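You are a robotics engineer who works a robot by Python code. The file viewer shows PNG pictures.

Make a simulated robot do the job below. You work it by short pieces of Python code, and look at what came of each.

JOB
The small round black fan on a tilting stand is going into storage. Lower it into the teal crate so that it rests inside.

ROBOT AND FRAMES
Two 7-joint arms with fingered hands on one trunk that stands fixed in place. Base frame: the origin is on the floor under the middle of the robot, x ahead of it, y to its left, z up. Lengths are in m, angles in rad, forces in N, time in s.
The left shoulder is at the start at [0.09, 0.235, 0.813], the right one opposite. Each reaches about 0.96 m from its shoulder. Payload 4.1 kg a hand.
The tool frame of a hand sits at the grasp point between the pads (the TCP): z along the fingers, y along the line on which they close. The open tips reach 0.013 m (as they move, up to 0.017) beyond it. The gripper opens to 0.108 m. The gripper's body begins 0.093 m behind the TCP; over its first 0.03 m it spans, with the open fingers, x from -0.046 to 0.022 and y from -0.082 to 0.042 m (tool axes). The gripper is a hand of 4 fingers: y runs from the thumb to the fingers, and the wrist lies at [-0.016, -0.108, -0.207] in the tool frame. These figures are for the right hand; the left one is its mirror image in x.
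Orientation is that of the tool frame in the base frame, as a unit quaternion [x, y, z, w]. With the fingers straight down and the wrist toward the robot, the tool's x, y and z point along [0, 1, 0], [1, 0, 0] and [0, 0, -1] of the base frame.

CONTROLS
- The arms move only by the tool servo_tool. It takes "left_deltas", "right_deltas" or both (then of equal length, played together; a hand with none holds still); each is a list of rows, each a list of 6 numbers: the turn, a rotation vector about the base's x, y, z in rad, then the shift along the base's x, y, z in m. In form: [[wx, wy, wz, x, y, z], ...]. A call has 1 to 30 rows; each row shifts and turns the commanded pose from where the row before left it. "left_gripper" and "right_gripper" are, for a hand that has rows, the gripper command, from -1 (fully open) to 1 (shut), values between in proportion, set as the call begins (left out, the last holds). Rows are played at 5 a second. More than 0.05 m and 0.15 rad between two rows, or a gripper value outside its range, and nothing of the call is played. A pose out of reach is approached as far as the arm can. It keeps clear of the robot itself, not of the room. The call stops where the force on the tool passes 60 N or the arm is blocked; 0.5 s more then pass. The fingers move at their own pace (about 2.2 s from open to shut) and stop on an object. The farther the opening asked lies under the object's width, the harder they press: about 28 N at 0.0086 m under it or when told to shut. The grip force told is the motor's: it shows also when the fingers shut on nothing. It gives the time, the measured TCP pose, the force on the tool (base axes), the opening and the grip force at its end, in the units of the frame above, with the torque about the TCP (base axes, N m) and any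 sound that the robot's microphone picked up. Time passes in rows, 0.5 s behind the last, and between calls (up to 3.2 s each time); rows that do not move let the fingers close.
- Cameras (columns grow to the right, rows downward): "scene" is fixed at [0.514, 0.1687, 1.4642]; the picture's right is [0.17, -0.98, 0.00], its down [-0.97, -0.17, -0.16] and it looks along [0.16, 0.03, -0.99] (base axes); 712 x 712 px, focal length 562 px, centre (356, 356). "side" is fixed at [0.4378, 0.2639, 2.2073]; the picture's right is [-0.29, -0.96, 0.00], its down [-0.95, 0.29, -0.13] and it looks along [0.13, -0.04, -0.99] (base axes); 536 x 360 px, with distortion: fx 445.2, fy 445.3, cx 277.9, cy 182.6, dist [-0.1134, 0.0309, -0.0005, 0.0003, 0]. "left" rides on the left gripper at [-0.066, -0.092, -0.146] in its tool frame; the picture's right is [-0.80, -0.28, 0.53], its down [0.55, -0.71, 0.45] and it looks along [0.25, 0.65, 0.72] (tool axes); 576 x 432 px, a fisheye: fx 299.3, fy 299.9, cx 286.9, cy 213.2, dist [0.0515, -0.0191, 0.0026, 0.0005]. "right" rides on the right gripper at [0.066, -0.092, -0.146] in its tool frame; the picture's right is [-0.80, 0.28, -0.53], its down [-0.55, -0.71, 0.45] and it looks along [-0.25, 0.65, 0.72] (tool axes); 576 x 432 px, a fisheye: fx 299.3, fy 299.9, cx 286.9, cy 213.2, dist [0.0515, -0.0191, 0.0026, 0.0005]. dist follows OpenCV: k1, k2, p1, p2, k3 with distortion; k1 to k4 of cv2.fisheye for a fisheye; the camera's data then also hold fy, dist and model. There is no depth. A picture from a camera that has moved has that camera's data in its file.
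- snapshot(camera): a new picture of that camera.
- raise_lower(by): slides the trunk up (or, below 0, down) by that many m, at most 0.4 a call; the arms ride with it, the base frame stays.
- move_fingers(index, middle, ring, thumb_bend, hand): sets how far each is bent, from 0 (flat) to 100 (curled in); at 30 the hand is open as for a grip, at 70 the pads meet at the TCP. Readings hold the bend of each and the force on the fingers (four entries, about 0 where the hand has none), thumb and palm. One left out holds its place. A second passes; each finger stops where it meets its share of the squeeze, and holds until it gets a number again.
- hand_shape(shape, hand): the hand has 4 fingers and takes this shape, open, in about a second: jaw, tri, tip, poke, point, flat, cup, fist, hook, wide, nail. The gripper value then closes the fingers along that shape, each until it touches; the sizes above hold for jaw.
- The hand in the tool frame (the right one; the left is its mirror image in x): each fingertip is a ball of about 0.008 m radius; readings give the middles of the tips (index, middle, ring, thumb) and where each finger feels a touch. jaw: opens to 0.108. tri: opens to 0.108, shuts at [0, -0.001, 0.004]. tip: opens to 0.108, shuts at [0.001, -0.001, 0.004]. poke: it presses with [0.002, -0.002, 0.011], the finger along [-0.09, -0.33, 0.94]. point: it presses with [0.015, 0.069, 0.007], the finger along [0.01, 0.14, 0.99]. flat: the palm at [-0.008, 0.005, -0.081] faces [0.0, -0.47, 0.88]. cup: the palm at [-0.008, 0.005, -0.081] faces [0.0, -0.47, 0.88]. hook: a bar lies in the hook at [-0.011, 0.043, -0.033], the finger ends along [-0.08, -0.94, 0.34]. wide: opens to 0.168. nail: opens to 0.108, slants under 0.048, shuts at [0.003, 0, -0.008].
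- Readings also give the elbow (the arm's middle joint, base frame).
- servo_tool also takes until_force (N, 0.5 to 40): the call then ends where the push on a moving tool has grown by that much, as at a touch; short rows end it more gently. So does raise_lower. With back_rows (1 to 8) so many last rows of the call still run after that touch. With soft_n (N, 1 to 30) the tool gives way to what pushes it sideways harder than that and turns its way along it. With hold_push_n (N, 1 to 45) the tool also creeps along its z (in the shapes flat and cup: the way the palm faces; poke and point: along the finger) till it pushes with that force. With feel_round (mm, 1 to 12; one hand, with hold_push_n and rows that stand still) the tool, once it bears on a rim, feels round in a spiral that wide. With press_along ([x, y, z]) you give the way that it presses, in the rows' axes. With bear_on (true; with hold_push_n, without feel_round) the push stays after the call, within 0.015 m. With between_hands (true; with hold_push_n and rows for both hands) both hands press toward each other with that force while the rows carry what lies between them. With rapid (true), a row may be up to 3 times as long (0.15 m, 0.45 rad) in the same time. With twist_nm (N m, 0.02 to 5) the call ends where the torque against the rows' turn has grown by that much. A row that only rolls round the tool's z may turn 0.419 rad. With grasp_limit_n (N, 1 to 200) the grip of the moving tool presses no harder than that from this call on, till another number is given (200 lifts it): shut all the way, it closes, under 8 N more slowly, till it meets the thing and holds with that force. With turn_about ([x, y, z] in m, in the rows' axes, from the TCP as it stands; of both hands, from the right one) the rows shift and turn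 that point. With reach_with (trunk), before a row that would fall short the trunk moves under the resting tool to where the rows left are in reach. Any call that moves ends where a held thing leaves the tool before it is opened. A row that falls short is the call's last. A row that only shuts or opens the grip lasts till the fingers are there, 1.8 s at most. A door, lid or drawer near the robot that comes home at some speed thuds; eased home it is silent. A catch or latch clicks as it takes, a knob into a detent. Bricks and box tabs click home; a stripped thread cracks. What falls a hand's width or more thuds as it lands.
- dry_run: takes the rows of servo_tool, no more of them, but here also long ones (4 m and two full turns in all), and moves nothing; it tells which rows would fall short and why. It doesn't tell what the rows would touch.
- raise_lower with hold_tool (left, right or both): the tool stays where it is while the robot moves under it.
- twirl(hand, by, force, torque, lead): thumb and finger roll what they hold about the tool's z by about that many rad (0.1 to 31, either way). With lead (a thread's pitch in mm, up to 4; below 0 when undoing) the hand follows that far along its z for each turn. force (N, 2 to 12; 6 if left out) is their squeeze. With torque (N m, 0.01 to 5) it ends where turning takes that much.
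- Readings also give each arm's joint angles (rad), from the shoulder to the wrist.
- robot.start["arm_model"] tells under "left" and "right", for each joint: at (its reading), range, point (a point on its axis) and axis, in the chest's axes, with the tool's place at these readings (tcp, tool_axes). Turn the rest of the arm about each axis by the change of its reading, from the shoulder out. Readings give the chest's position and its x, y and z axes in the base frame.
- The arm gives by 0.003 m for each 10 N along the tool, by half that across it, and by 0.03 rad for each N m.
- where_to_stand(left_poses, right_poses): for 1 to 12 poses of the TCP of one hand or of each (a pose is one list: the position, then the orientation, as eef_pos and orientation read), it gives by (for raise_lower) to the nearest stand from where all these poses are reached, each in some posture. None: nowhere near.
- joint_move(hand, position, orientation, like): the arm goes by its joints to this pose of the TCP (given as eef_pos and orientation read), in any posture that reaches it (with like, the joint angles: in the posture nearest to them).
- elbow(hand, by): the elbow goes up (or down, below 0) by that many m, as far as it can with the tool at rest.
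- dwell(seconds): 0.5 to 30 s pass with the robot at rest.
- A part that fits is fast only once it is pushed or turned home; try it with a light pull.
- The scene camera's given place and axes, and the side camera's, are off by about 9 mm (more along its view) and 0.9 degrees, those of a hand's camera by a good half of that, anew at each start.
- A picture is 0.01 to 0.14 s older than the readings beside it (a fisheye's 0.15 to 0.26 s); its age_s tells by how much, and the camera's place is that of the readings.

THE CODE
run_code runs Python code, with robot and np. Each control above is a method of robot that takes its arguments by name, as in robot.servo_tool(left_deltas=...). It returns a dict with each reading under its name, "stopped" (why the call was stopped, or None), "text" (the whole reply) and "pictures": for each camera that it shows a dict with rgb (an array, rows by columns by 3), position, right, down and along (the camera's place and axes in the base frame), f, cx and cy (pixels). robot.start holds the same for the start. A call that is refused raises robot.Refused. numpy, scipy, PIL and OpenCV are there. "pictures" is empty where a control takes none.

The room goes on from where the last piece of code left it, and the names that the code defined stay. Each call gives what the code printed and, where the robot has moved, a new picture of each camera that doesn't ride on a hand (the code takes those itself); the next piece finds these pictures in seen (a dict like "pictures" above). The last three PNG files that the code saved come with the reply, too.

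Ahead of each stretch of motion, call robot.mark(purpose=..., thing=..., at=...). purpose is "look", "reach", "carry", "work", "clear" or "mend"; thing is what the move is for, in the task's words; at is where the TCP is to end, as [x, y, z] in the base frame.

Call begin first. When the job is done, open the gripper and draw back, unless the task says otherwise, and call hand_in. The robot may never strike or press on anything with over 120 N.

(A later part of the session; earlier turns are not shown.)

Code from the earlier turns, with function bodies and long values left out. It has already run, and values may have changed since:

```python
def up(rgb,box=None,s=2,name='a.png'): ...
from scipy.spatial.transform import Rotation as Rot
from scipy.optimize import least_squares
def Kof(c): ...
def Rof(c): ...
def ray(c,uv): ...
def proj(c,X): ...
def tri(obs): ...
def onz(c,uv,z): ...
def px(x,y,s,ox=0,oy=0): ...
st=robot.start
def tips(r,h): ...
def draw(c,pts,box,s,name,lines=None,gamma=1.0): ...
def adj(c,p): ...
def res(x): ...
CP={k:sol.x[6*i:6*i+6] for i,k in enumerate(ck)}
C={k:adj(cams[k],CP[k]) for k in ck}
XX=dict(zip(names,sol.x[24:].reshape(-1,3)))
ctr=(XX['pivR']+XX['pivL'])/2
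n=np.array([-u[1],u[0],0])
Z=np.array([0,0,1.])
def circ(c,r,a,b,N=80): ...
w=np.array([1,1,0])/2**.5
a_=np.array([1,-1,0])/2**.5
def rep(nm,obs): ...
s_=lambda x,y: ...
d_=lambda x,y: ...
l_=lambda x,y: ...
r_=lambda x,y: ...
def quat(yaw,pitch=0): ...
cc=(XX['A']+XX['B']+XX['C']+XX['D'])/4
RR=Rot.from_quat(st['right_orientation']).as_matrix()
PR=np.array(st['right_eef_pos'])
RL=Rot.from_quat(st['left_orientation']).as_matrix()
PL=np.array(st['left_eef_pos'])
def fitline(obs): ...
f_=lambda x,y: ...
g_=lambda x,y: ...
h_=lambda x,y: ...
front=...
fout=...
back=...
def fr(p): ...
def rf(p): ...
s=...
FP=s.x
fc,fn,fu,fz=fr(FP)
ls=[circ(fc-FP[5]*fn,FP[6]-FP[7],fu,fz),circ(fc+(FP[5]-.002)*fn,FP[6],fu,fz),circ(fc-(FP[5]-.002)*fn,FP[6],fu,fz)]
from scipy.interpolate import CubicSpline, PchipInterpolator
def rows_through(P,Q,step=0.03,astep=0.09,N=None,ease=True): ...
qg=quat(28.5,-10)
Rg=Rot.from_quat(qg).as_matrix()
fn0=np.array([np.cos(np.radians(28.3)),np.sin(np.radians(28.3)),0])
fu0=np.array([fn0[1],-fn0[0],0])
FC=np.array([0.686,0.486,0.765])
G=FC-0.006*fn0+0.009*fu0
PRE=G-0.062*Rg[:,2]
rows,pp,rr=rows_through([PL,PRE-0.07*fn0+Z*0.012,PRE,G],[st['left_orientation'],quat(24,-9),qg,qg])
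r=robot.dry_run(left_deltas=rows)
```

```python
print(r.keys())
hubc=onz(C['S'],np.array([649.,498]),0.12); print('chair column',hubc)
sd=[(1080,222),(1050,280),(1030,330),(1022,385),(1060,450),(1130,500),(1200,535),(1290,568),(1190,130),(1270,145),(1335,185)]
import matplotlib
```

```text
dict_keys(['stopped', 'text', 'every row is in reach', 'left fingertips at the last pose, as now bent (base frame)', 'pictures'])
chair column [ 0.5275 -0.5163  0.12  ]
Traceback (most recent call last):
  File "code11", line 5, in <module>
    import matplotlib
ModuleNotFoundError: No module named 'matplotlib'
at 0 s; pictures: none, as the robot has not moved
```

```python
sd=[(1335,185),(1270,145),(1190,130),(1080,222),(1050,280),(1030,330),(1022,385),(1060,450),(1130,500),(1200,535),(1290,568),(1338,555)]
ls=[np.array([onz(C['D'],px(*uv,2.5),z) for uv in sd]) for z in (0.6,0.68,0.76)]
for l in ls: print(l.min(0),l.max(0))
draw(C['R'],None,(250,200,576,432),3.5,'a.png',ls,gamma=.6); draw(C['S'],None,(560,350,712,712),2.6,'b.png',ls,gamma=.6)
for yaw,pit in [(28.5,-10),(20,-10),(38,-10)]:
  for a0 in (0.44,0.47):
    for dz in (0.05,0.1,0.15,0.2):
        Pp=0.448*w+a0*a_+Z*(0.21+dz)
        rows,pp,rr=rows_through([PL,G,0.55*w+0.13*a_+Z*0.86,0.448*w+0.36*a_+Z*0.72,Pp+Z*.2,Pp],[st['left_orientation'],qg,qg,quat(yaw,pit),quat(yaw,pit),quat(yaw,pit)],N=30,ease=False)
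        r=robot.dry_run(left_deltas=rows); print(yaw,a0,dz,r['text'].split('left fingertips')[0][:400])
```

```text
[ 0.1988 -0.8801  0.6   ] [ 0.8866 -0.2903  0.6   ]
[ 0.2106 -0.8232  0.68  ] [ 0.8642 -0.2627  0.68  ]
[ 0.2223 -0.7662  0.76  ] [ 0.8417 -0.2352  0.76  ]
28.5 0.44 0.05 left hand would fall short: row 12, 13, 14, 15, 16, 17 (row 12: joint 4, 6 at its end (1 is at the shoulder); short by 0.032 m and 0.0 rad; another posture of the arm reaches the last pose; with reach_with the robot looks for a place from which the rows are in reach)

28.5 0.44 0.1 left hand would fall short: row 12, 13, 14, 15, 16, 17 (row 12: joint 4, 6 at its end (1 is at the shoulder); short by 0.02 m and 0.0 rad; another posture of the arm reaches the last pose; with reach_with the robot looks for a place from which the rows are in reach)

28.5 0.44 0.15 left hand would fall short: row 12, 13, 14, 15, 16, 17, 18, 19 (row 12: joint 4, 6 at its end (1 is at the shoulder); short by 0.007 m and 0.0 rad; another posture of the arm reaches the last pose; with reach_with the robot looks for a place from which the rows are in reach)

28.5 0.44 0.2 left hand would fall short: row 13, 14, 15, 16, 17, 18, 19 (row 13: joint 4, 6 at its end (1 is at the shoulder); short by 0.02 m and 0.0 rad; another posture of the arm reaches the last pose; with reach_with the robot looks for a place from which the rows are in reach)

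28.5 0.47 0.05 left hand would fall short: row 11, 12, 13, 14, 15, 16, 17 (row 11: joint 4, 6 at its end (1 is at the shoulder); short by 0.007 m and 0.0 rad; another posture of the arm reaches the last pose; with reach_with the robot looks for a place from which the rows are in reach)

28.5 0.47 0.1 left hand would fall short: row 12, 13, 14, 15, 16, 17, 18 (row 12: joint 4, 6 at its end (1 is at the shoulder); short by 0.021 m and 0.0 rad; another posture of the arm reaches the last pose; with reach_with the robot looks for a place from which the rows are in reach)

28.5 0.47 0.15 left hand would fall short: row 12, 13, 14, 15, 16, 17, 18, 19 (row 12: joint 4, 6 at its end (1 is at the shoulder); short by 0.012 m and 0.0 rad; another posture of the arm reaches the last pose; with reach_with the robot looks for a place from which the rows are in reach)

28.5 0.47 0.2 left hand would fall short: row 13, 14, 15, 16, 17, 18, 19 (row 13: joint 4, 6 at its end (1 is at the shoulder); short by 0.028 m and 0.0 rad; another posture of the arm reaches the last pose; with reach_with the robot looks for a place from which the rows are in reach)

20 0.44 0.05 left hand would fall short: row 12, 13, 14, 15, 16 (row 12: joint 4, 6 at its end (1 is at the shoulder); short by 0.032 m and 0.0 rad; another posture of the arm reaches the last pose; with reach_with the robot looks for a place from which the rows are in reach)

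20 0.44 0.1 left hand would fall short: row 12, 13, 14, 15, 16, 17 (row 12: joint 4, 6 at its end (1 is at the shoulder); short by 0.02 m and 0.0 rad; another posture of the arm reaches the last pose; with reach_with the robot looks for a place from which the rows are in reach)

20 0.44 0.15 left hand would fall short: row 12, 13, 14, 15, 16, 17, 18 (row 12: joint 4, 6 at its end (1 is at the shoulder); short by 0.007 m and 0.0 rad; another posture of the arm reaches the last pose; with reach_with the robot looks for a place from which the rows are in reach)

20 0.44 0.2 left hand would fall short: row 13, 14, 15, 16, 17, 18, 19 (row 13: joint 4, 6 at its end (1 is at the shoulder); short by 0.02 m and 0.0 rad; another posture of the arm reaches the last pose; with reach_with the robot looks for a place from which the rows are in reach)

20 0.47 0.05 left hand would fall short: row 11, 12, 13, 14, 15, 16, 17 (row 11: joint 4, 6 at its end (1 is at the shoulder); short by 0.007 m and 0.0 rad; another posture of the arm reaches the last pose; with reach_with the robot looks for a place from which the rows are in reach)

20 0.47 0.1 left hand would fall short: row 12, 13, 14, 15, 16, 17 (row 12: joint 4, 6 at its end (1 is at the shoulder); short by 0.021 m and 0.0 rad; another posture of the arm reaches the last pose; with reach_with the robot looks for a place from which the rows are in reach)

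20 0.47 0.15 left hand would fall short: row 12, 13, 14, 15, 16, 17, 18 (row 12: joint 4, 6 at its end (1 is at the shoulder); short by 0.012 m and 0.0 rad; another posture of the arm reaches the last pose; with reach_with the robot looks for a place from which the rows are in reach)

20 0.47 0.2 left hand would fall short: row 13, 14, 15, 16, 17, 18, 19, 20 (row 13: joint 4, 6 at its end (1 is at the shoulder); short by 0.028 m and 0.0 rad; another posture of the arm reaches the last pose; with reach_with the robot looks for a place from which the rows are in reach)

38 0.44 0.05 left hand would fall short: row 12, 13, 14, 15, 16, 17, 18 (row 12: joint 4, 6 at its end (1 is at the shoulder); short by 0.032 m and 0.0 rad; another posture of the arm reaches the last pose; with reach_with the robot looks for a place from which the rows are in reach)

38 0.44 0.1 left hand would fall short: row 12, 13, 14, 15, 16, 17, 18, 19 (row 12: joint 4, 6 at its end (1 is at the shoulder); short by 0.02 m and 0.0 rad; another posture of the arm reaches the last pose; with reach_with the robot looks for a place from which the rows are in reach)

38 0.44 0.15 left hand would fall short: row 12, 13, 14, 15, 16, 17, 18, 19, 20 (row 12: joint 4, 6 at its end (1 is at the shoulder); short by 0.007 m and 0.0 rad; another posture of the arm reaches the last pose; with reach_with the robot looks for a place from which the rows are in reach)

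38 0.44 0.2 left hand would fall short: row 13, 14, 15, 16, 17, 18, 19, 20, 21 (row 13: joint 4, 6 at its end (1 is at the shoulder); short by 0.02 m and 0.0 rad; another posture of the arm reaches the last pose; with reach_with the robot looks for a place from which the rows are in reach)

38 0.47 0.05 left hand would fall short: row 11, 12, 13, 14, 15, 16, 17, 18 (row 11: joint 4, 6 at its end (1 is at the shoulder); short by 0.007 m and 0.0 rad; another posture of the arm reaches the last pose; with reach_with the robot looks for a place from which the rows are in reach)

38 0.47 0.1 left hand would fall short: row 12, 13, 14, 15, 16, 17, 18, 19 (row 12: joint 4, 6 at its end (1 is at the shoulder); short by 0.021 m and 0.0 rad; another posture of the arm reaches the last pose; with reach_with the robot looks for a place from which the rows are in reach)

38 0.47 0.15 left hand would fall short: row 12, 13, 14, 15, 16, 17, 18, 19, 20 (row 12: joint 4, 6 at its end (1 is at the shoulder); short by 0.012 m and 0.0 rad; another posture of the arm reaches the last pose; with reach_with the robot looks for a place from which the rows are in reach)

38 0.47 0.2 left hand would fall short: row 13, 14, 15, 16, 17, 18, 19, 20, 21 (row 13: joint 4, 6 at its end (1 is at the shoulder); short by 0.028 m and 0.0 rad; another posture of the arm reaches the last pose; with reach_with the robot looks for a place from which the rows are in reach)
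at 0 s; pictures: scene, side, a.png, b.png
```

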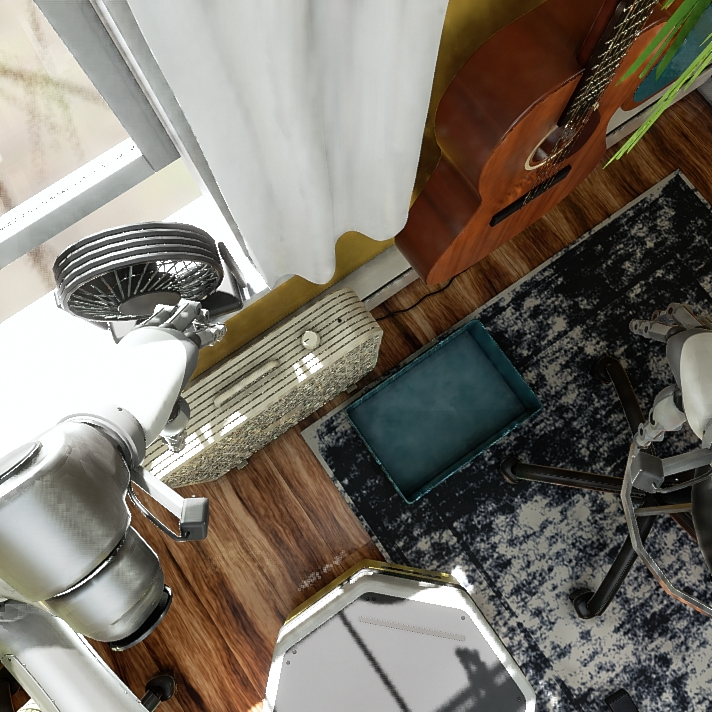

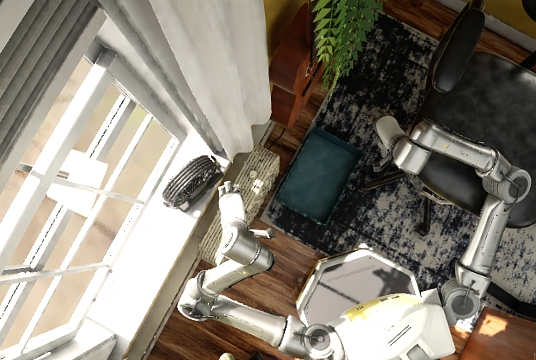

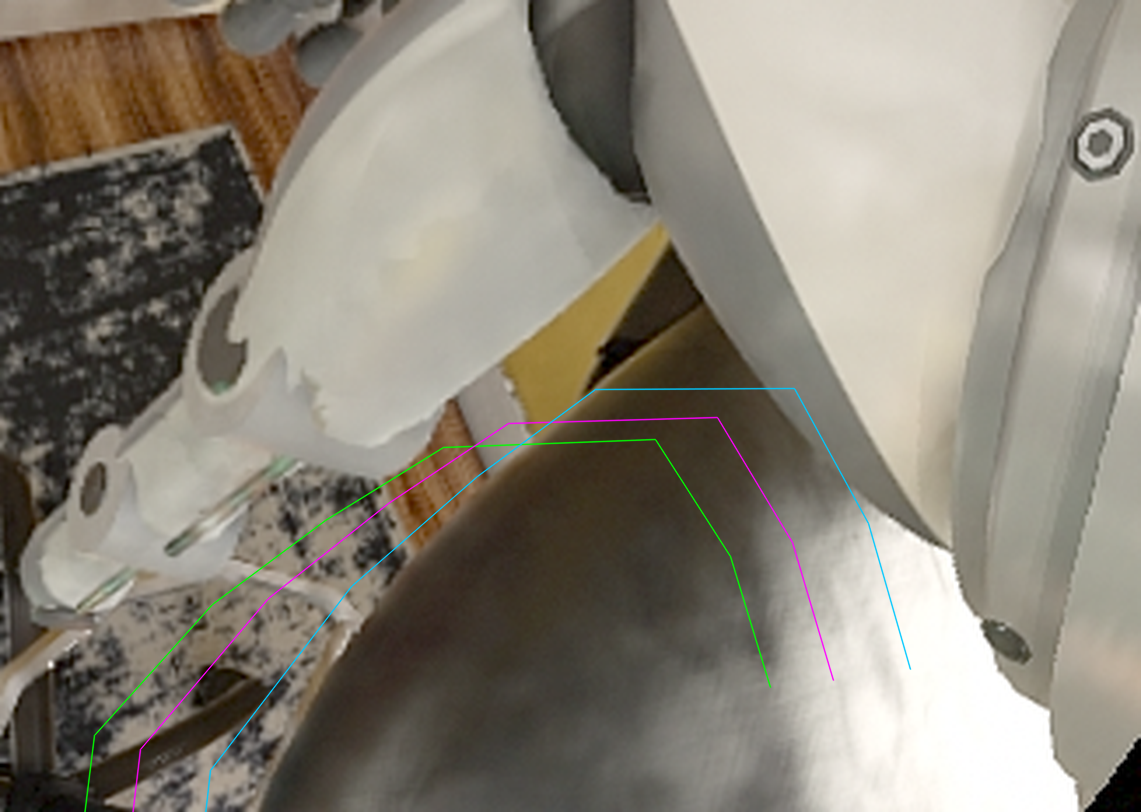

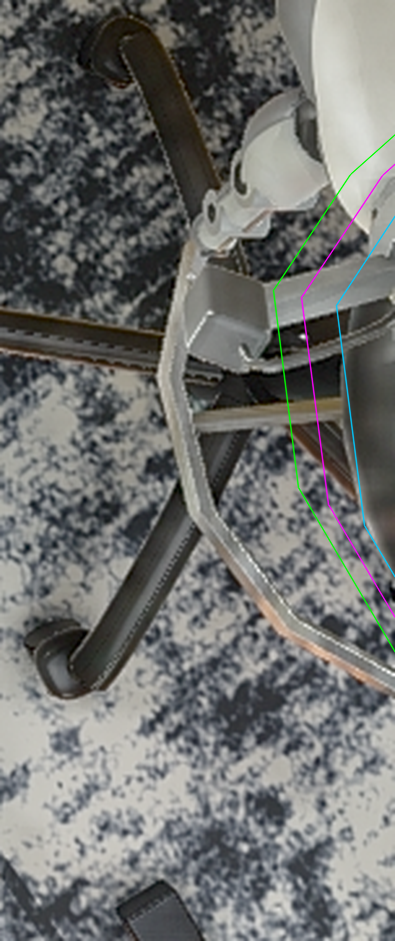

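```python
def wa(w_,a,z): return w_*w+a*a_+Z*z
def dry(P,Q,N=30):
    rows,pp,rr=rows_through(P,Q,N=N,ease=False); r=robot.dry_run(left_deltas=rows); return r['text'].split('left fingertips')[0][:330].strip(),pp
q0=st['left_orientation']
for yaw in (28.5,20,38):
  for a0 in (0.42,0.45,0.47):
    t,pp=dry([PL,G,wa(.70,.12,.855),wa(.60,.20,.81),wa(.50,.33,.70),wa(.448,a0,.45),wa(.448,a0,.20)],[q0,qg,qg,qg,quat(yaw,-10),quat(yaw,-10),quat(yaw,-10)]); print(yaw,a0,t)
print(pp[::2])
```

```text
28.5 0.42 every row is in reach
28.5 0.45 every row is in reach
28.5 0.47 every row is in reach
20 0.42 every row is in reach
20 0.45 every row is in reach
20 0.47 every row is in reach
38 0.42 every row is in reach
38 0.45 every row is in reach
38 0.47 every row is in reach
[[ 0.5494  0.3452  0.8936]
 [ 0.644   0.431   0.8569]
 [ 0.6816  0.471   0.8382]
 [ 0.6584  0.4641  0.8411]
 [ 0.5804  0.4119  0.855 ]
 [ 0.5686  0.3407  0.8357]
 [ 0.5661  0.2641  0.801 ]
 [ 0.5731  0.193   0.7602]
 [ 0.5845  0.131   0.7112]
 [ 0.5997  0.0806  0.6542]
 [ 0.6222  0.032   0.5872]
 [ 0.6421 -0.0039  0.5143]
 [ 0.6491 -0.0156  0.44  ]
 [ 0.6491 -0.0156  0.3636]
 [ 0.6491 -0.0156  0.2834]
 [ 0.6491 -0.0156  0.2   ]]
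at 0 s; pictures: scene, side
```

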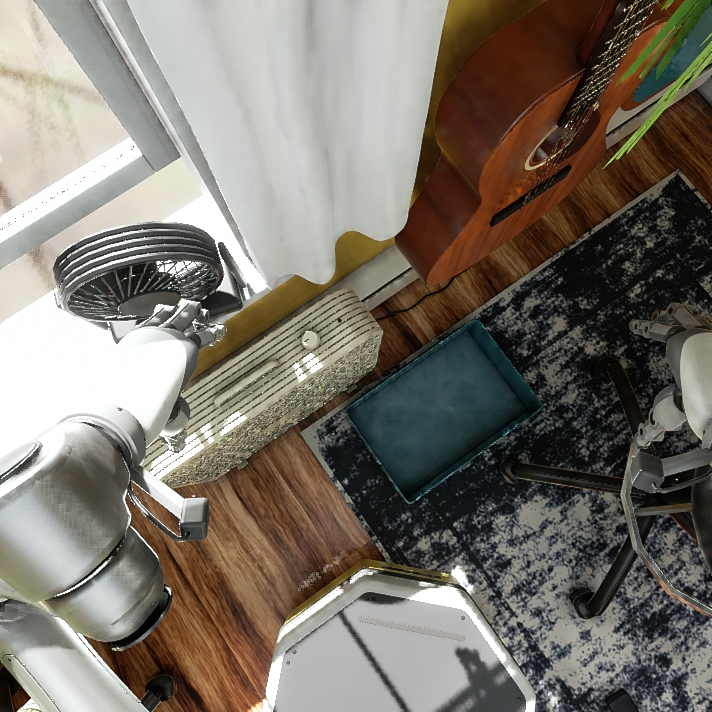

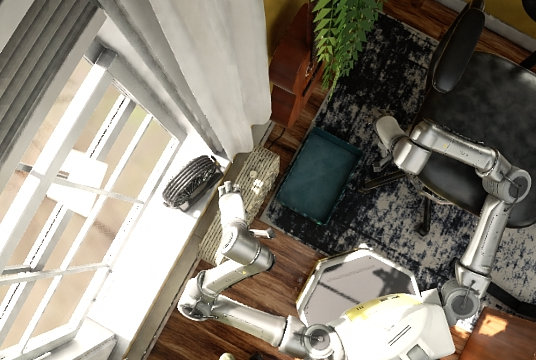

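```python
def show(r,h='left'):
    print('stopped',r['stopped'],'t',r['t'])
    for k in ['eef_pos','orientation','contact_force','moment','opening','gripper_force','bend','finger forces','fingertips','joint angles','elbow']: print(' ',k,r.get(h+'_'+k))
    print('  chest',r.get('chest position'),'R elbow',r.get('right_elbow'),'R force',r.get('right_contact_force'))
    print('  ',[l for l in r['text'].split('\n') if not l.startswith(('left_','right_','chest','trunk'))])
robot.mark(purpose='reach',thing='small round black fan',at=[float(v) for v in G])
rows,pp,rr=rows_through([PL,(PL+PRE)/2+Z*0.012,PRE],[q0,quat(16,-6),qg],N=11)
r=robot.servo_tool(left_deltas=rows,left_gripper=-0.6); show(r); cur=r
L1=adj(robot.snapshot(camera='left')['pictures']['left'],CP['L']); S1=adj(robot.snapshot(camera='scene')['pictures']['scene'],CP['S']); D1=adj(robot.snapshot(camera='side')['pictures']['side'],CP['D'])
T1=tips(r,'left'); print(T1,T1@w)
ls=[circ(fc-FP[5]*fn,FP[6]-FP[7],fu,fz),circ(fc+(FP[5]-.002)*fn,FP[6],fu,fz),circ(fc-(FP[5]-.002)*fn,FP[6],fu,fz),np.array([wa(.892,a,.882) for a in np.linspace(-.1,.23,20)]),np.array([wa(.889,a,.848) for a in np.linspace(-.1,.23,20)])]
draw(L1,T1,None,2.2,'a.png',ls); draw(S1,T1,(0,130,280,380),4,'b.png',ls); draw(D1,T1,(140,130,260,240),9,'c.png',None,gamma=1.5);
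```

```text
stopped None t 3.4
  eef_pos [0.677, 0.4683, 0.897]
  orientation [0.51, 0.856, 0.076, 0.041]
  contact_force [-0.6, 0.4, 0.2]
  moment [0.02, 0.0, 0.01]
  opening 0.0876
  gripper_force 0.1
  bend [38.0, 38.0, 38.0, 37.0]
  finger forces [0.0, 0.0, 0.1, 0.1, 0.0, 0.1]
  fingertips [[-0.0088, 0.0509, 0.0046], [0.0107, 0.0513, 0.0048], [0.0266, 0.0509, 0.0006], [0.0058, -0.0511, 0.0037]]
  joint angles [1.323, 1.299, -0.668, 1.73, 0.998, -1.742, 1.016]
  elbow [0.3144, 0.5394, 0.8762]
  chest [-0.0038, 0.0092, 0.7986] R elbow [0.3929, -0.4227, 0.9605] R force [0.1, 0.4, 0.3]
   ['t: 3.4', "left joints allow a turn about the tool's z of: [2.094, -2.094]"]
[[0.726  0.4848 0.9012]
 [0.7171 0.5022 0.9012]
 [0.7085 0.5156 0.9054]
 [0.6305 0.4498 0.8846]] [0.8562 0.8621 0.8656 0.7639]
at 3 s; pictures: scene, side, a.png, b.png, c.png
```

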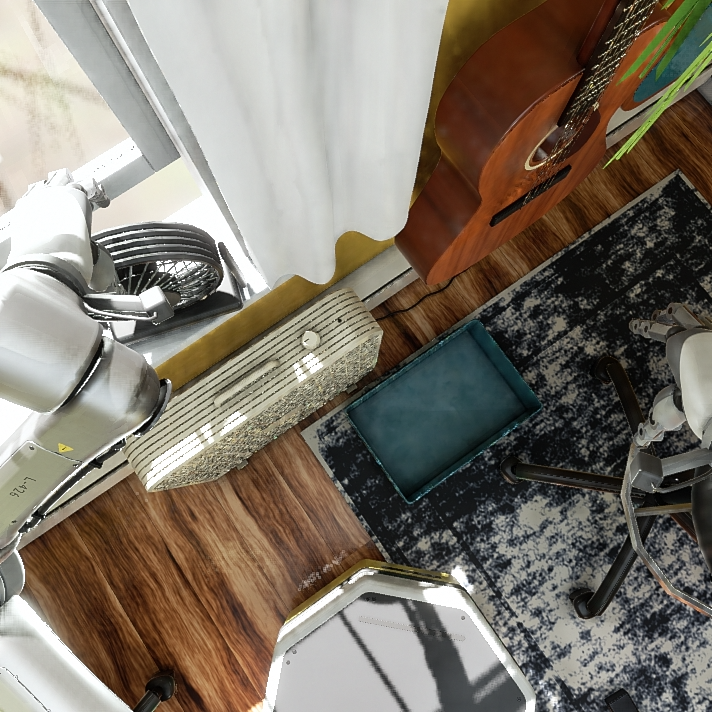

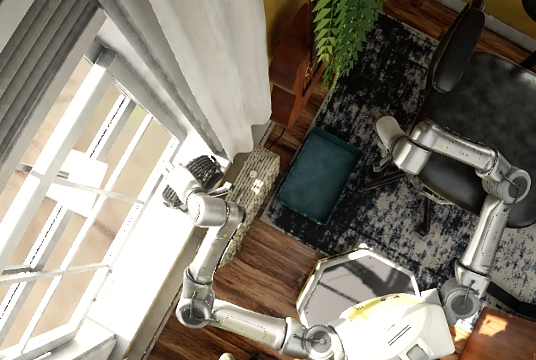

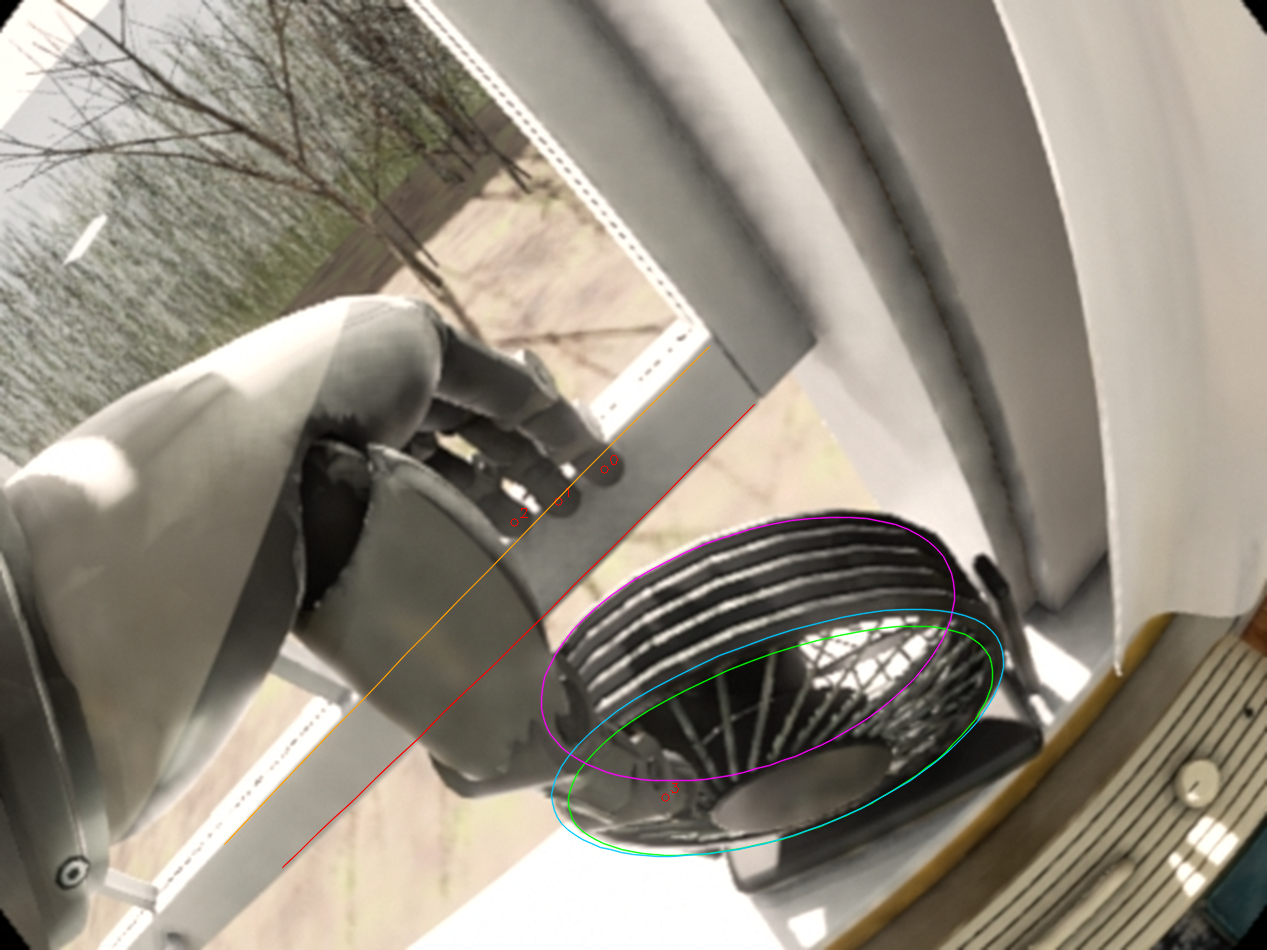

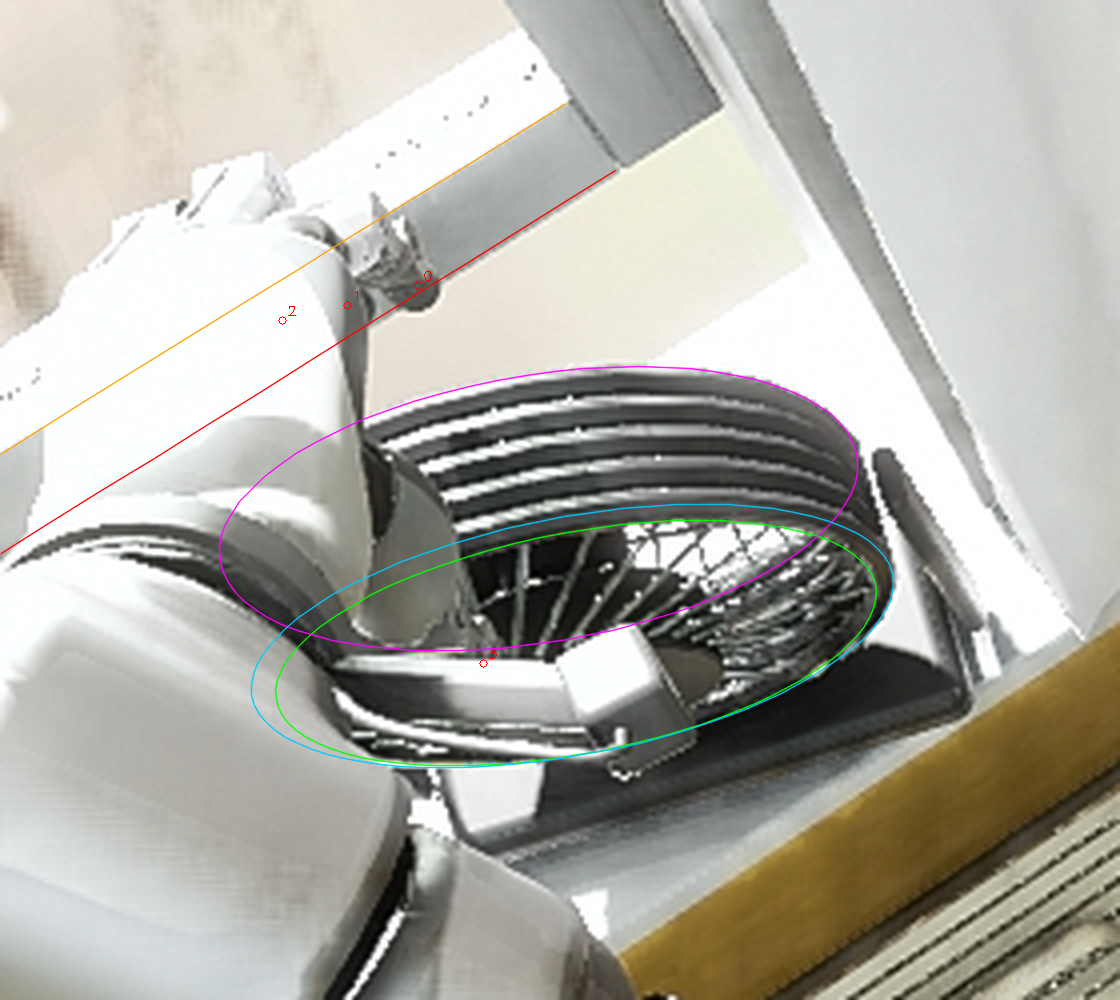

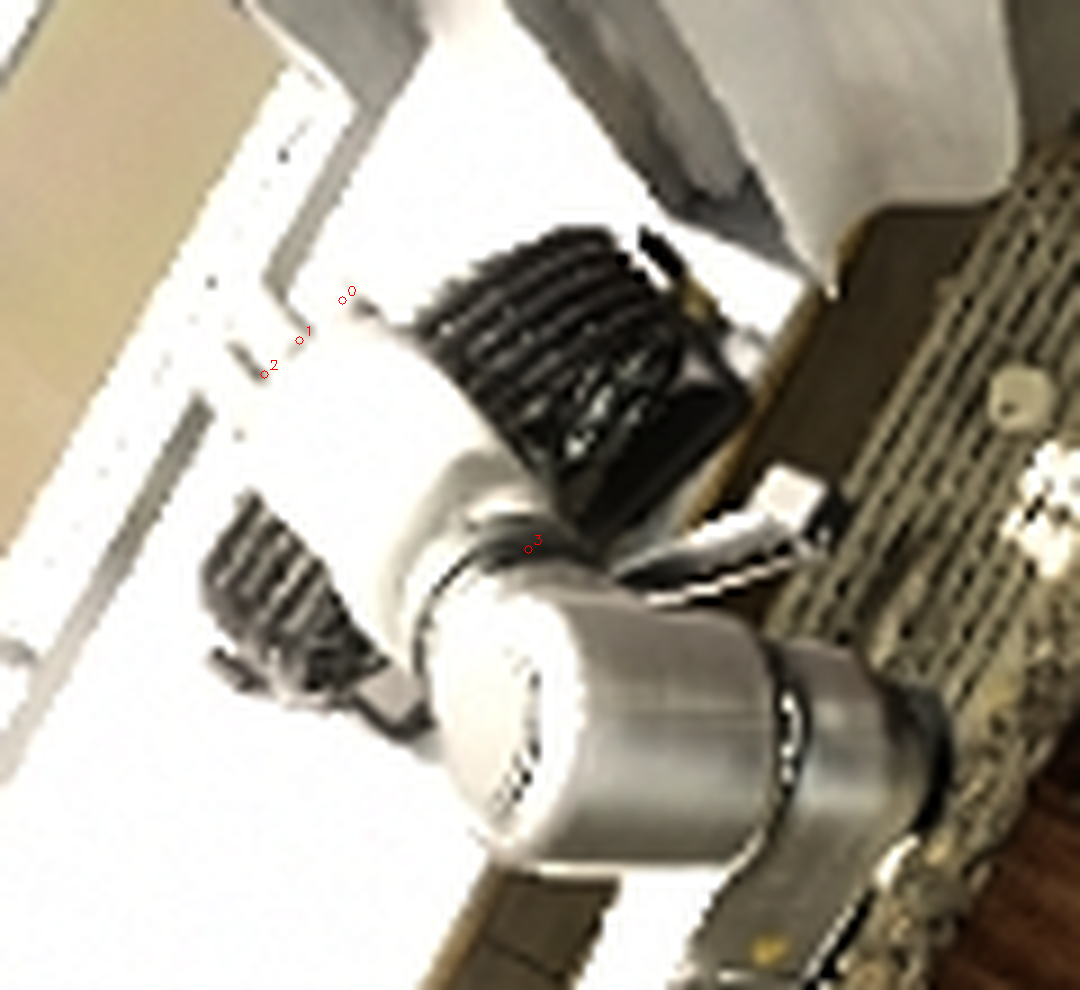

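```python
m_=lambda x,y:(L1,px(x,y,2.2))
rep('sash top inner',[s_(456,497),d_(546,513),m_(711,337)]); rep('sash bottom',[s_(498,550),d_(560,528),m_(762,399)])
rep('basecornerR',[(C['S'],px(888,548,4,20,170)),(C['L'],px(655,515,2)),m_(1041,742)])
rep('basecornerL',[(C['S'],px(388,693,4,20,170)),(C['D'],px(400,742,9,140,130)),m_(744,892)])
rep('hub',[(C['S'],px(518,533,4,20,170)),(C['D'],px(528,540,9,140,130)),m_(801,788)])
rep('pivR',[(C['S'],px(803,293,4,20,170)),m_(982,558)])
front+= [m_(*p) for p in [(672,693),(720,668),(800,636),(880,619),(940,622),(978,645)]]
back+=[m_(*p) for p in [(565,640),(620,590),(700,545),(780,517),(850,509),(910,520)]]
s=least_squares(rf,FP,x_scale=[.01]*3+[.1,.1,.01,.01,.01],loss='soft_l1',diff_step=1e-4); print(s.x,np.degrees(s.x[3:5]),s.fun.round(1))
FP=s.x; fc,fn,fu,fz=fr(FP); print(fc@w,fc@a_)
draw(L1,None,(230,210,490,420),4.6,'a.png',None,gamma=.7);
```

```text
sash top inner [0.794  0.4667 0.8846] w 0.891 a 0.231 [array([-0.4, -1. ]), array([ 0.5, -0.2]), array([-0.9,  1.4])]
sash bottom [0.7928 0.4652 0.8469] w 0.890 a 0.232 [array([-0.6,  0.1]), array([ 0.6, -0.7]), array([-1.7,  1.6])]
basecornerR [0.7004 0.3836 0.63  ] w 0.767 a 0.224 [array([ 0.9, -1.9]), array([-0.4, -0.1]), array([-0.2,  2.9])]
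basecornerL [0.6091 0.5557 0.633 ] w 0.824 a 0.038 [array([ 1.7, -0.4]), array([-0.3, -0. ]), array([-1.1,  1. ])]
hub [0.6517 0.465  0.7724] w 0.790 a 0.132 [array([ 0.5, -1.2]), array([-0.1, -0.4]), array([-0.6,  3.4])]
pivR [0.7416 0.3904 0.7826] w 0.800 a 0.248 [array([-0.4, -0.4]), array([0.7, 0.4])]
[0.6855 0.4847 0.7649 0.5018 0.0265 0.0238 0.0994 0.0071] [28.7537  1.5197] [-0.8 -0.3  1.2  1.   1.6  1.5  0.1 -0.2  0.8 -0.3 -0.1  0.1 -0.1 -0.1 -0.   1.   0.2 -0.4 -1.7 -1.9 -0.6  2.3  0.1  0.6  0.6  0.2 -2.4 -1.4  0.  -0.2  0.3
  0.6  0.1 -2.8  1.3  1.4 -0.1 -0.7 -1.2  0.1  0.1  0.3 -0.3 -0.2  0.5  1.4  1.4 -0.5 -0.8 -0.3 -0.5 -0.2 -0.   0.2  0.9  1.4  0.7 -1.1 -2.2 -2.7]
0.8275052428821943 0.14197699043320836
at 3 s; pictures: a.png
```

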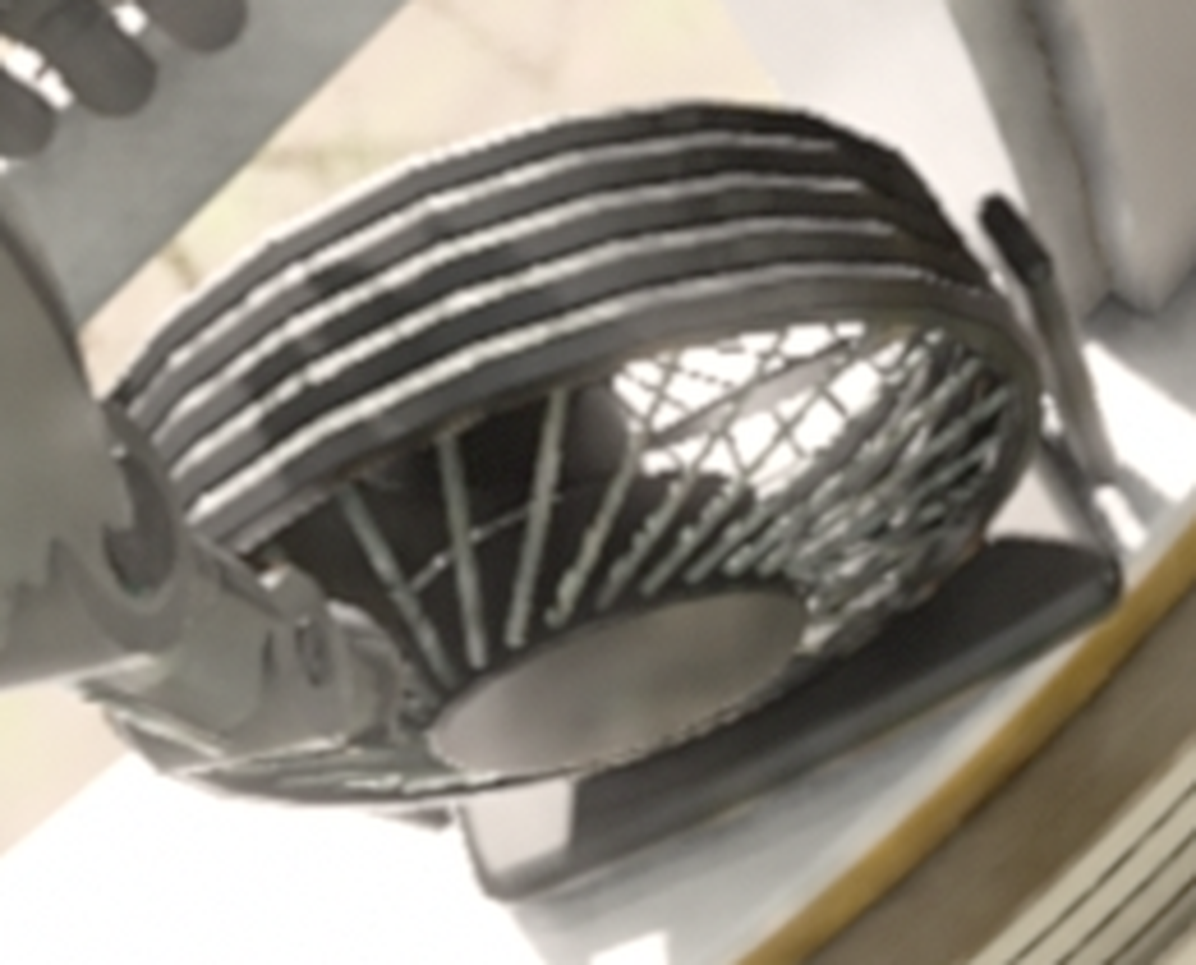

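```python
d=Rg[:,2]*0.065-0.001*fn0
rows=[[0,0,0,*map(float,d*f)] for f in (.15,.2,.2,.2,.15,.1)]
r=robot.servo_tool(left_deltas=rows,until_force=3); show(r); cur=r
def look(r,sbox=(0,130,280,380),ss=4,ls=None):
    global L1,S1,D1
    L1=adj(robot.snapshot(camera='left')['pictures']['left'],CP['L']); S1=adj(robot.snapshot(camera='scene')['pictures']['scene'],CP['S']); D1=adj(robot.snapshot(camera='side')['pictures']['side'],CP['D'])
    T1=tips(r,'left'); print(T1,T1@w,(T1-fc)@fn0)
    draw(L1,T1,None,2.2,'a.png',ls,gamma=.8); draw(S1,T1,sbox,ss,'b.png',ls,gamma=.8)
ls=[circ(fc-FP[5]*fn,FP[6]-FP[7],fu,fz),circ(fc+(FP[5]-.002)*fn,FP[6],fu,fz)]
look(r,ls=ls)
```

```text
stopped stopped in row 4 (left hand): the force on the tool changed by as much as was asked; the commanded pose now lies on the row's line, as far along as the tool got t 5.7
  eef_pos [0.6828, 0.4724, 0.862]
  orientation [0.51, 0.855, 0.077, 0.042]
  contact_force [0.4, -0.4, 0.5]
  moment [0.01, -0.04, -0.04]
  opening 0.0876
  gripper_force 0.1
  bend [38.0, 37.0, 38.0, 37.0]
  finger forces [0.6, 0.6, 0.0, 0.1, 0.0, 0.0]
  fingertips [[-0.0088, 0.0509, 0.0046], [0.0099, 0.0521, 0.0042], [0.0266, 0.0509, 0.0006], [0.0058, -0.0511, 0.0037]]
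  joint angles [1.237, 1.307, -0.661, 1.77, 0.969, -1.689, 1.049]
  elbow [0.3037, 0.5489, 0.8579]
  chest [-0.0038, 0.0092, 0.7986] R elbow [0.3975, -0.4225, 0.9604] R force [0.2, 0.1, 0.5]
   ['t: 5.7', "left joints allow a turn about the tool's z of: [2.094, -2.094]", "stopped in row 4 (left hand): the force on the tool changed by as much as was asked; the commanded pose now lies on the row's line, as far along as the tool got"]
[[0.7318 0.4889 0.8663]
 [0.7239 0.5058 0.867 ]
 [0.7144 0.5196 0.8705]
 [0.6363 0.454  0.8495]] [0.8631 0.8695 0.8726 0.7709] [ 0.0427  0.0438  0.0419 -0.0579]
at 6 s; pictures: scene, side, a.png, b.png
```

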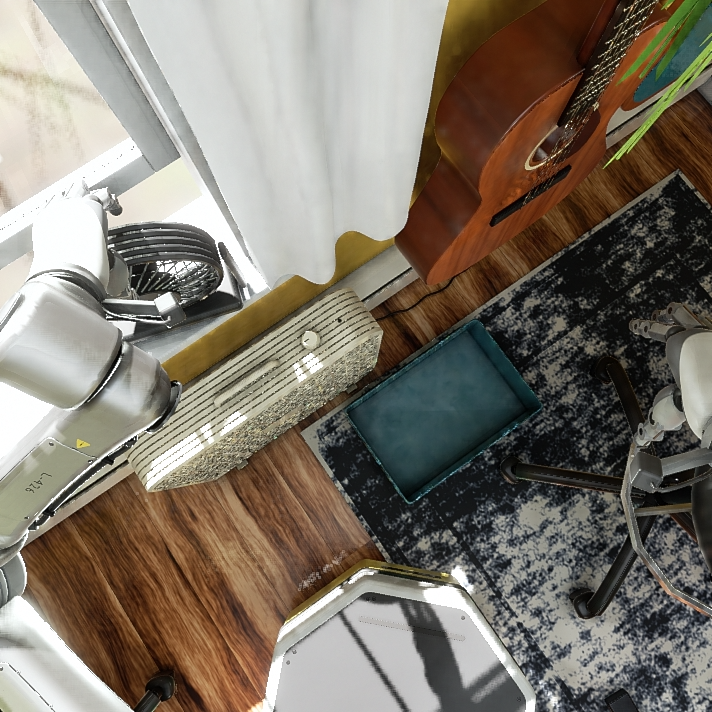

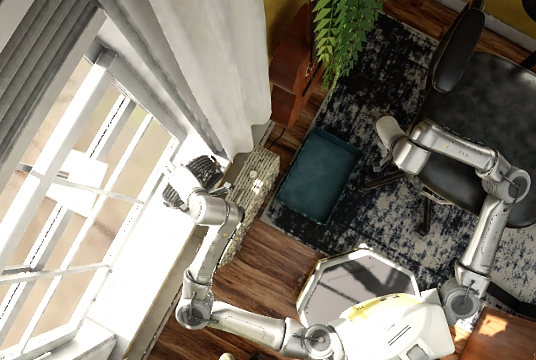

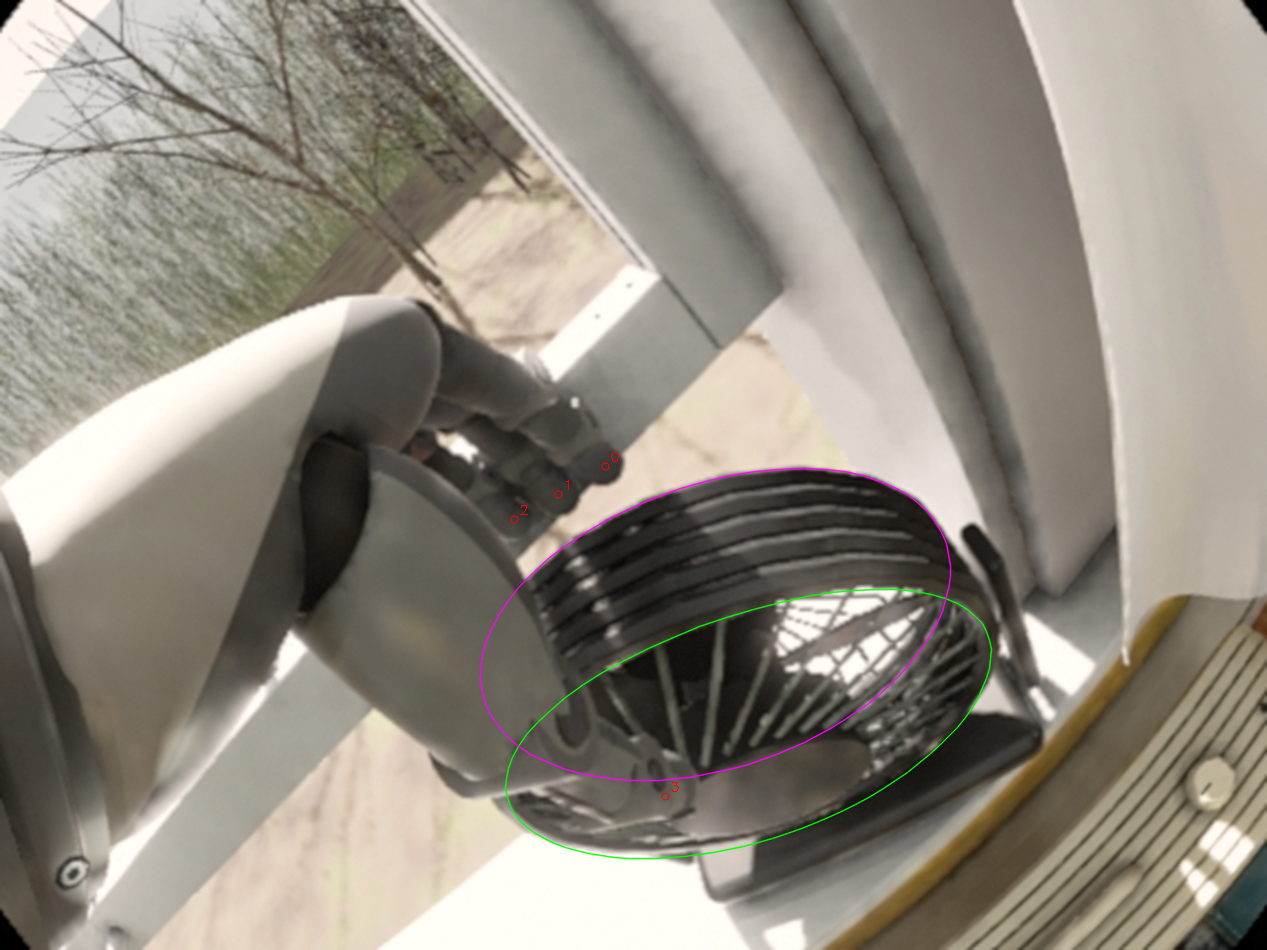

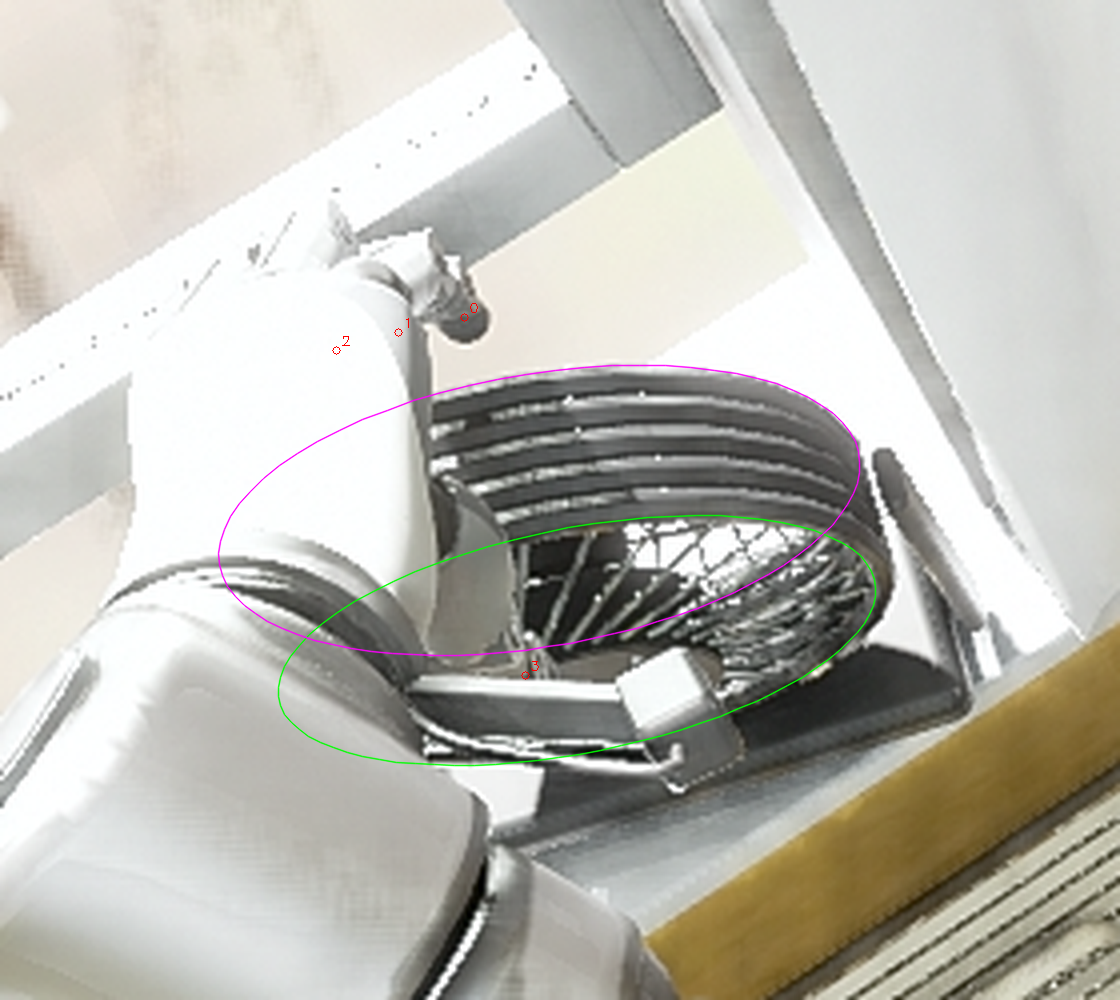

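```python
print(cur['text'])
draw(L1,None,(200,140,400,340),6,'a.png',None,gamma=.6);
```

```text
t: 5.7
left_eef_pos: [0.6828, 0.4724, 0.862]
left_orientation: [0.51, 0.855, 0.077, 0.042]
left_contact_force: [0.4, -0.4, 0.5]
left_moment: [0.01, -0.04, -0.04]
left_opening: 0.0876
left_gripper_force: 0.1
left_shape: jaw
left_bend: [38.0, 37.0, 38.0, 37.0]
left_finger forces: [0.6, 0.6, 0.0, 0.1, 0.0, 0.0]
left_fingertips: [[-0.0088, 0.0509, 0.0046], [0.0099, 0.0521, 0.0042], [0.0266, 0.0509, 0.0006], [0.0058, -0.0511, 0.0037]]
left_touch: [[-0.0096, 0.0472, 0.0087], [0.0097, 0.047, 0.0089], -, -]
left_joint angles: [1.237, 1.307, -0.661, 1.77, 0.969, -1.689, 1.049]
left_elbow: [0.3037, 0.5489, 0.8579]
right_eef_pos: [0.6384, -0.1139, 0.8678]
right_orientation: [0.707, 0.707, 0.0, 0.002]
right_contact_force: [0.2, 0.1, 0.5]
right_moment: [0.03, 0.0, 0.0]
right_opening: 0.1077
right_gripper_force: 0.0
right_shape: jaw
right_bend: [30.0, 30.0, 30.0, 30.0]
right_finger forces: [0.0, 0.0, 0.1, 0.0, 0.0, 0.0]
right_fingertips: [[0.0092, 0.0609, 0.0046], [-0.0102, 0.0618, 0.0035], [-0.0277, 0.0621, 0.0005], [-0.0072, -0.0613, 0.0023]]
right_joint angles: [1.763, 0.988, -1.04, 1.52, -1.761, 1.593, -2.234]
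right_elbow: [0.3975, -0.4225, 0.9604]
left joints allow a turn about the tool's z of: [2.094, -2.094]
trunk travel left (down, up): [-0.305, 0.635]
chest position: [-0.0038, 0.0092, 0.7986]
chest axes: [[1.0, 0.0, 0.0056], [0.0, 0.9999, -0.0108], [-0.0056, 0.0108, 0.9999]]
stopped in row 4 (left hand): the force on the tool changed by as much as was asked; the commanded pose now lies on the row's line, as far along as the tool got
at 6 s; pictures: a.png
```

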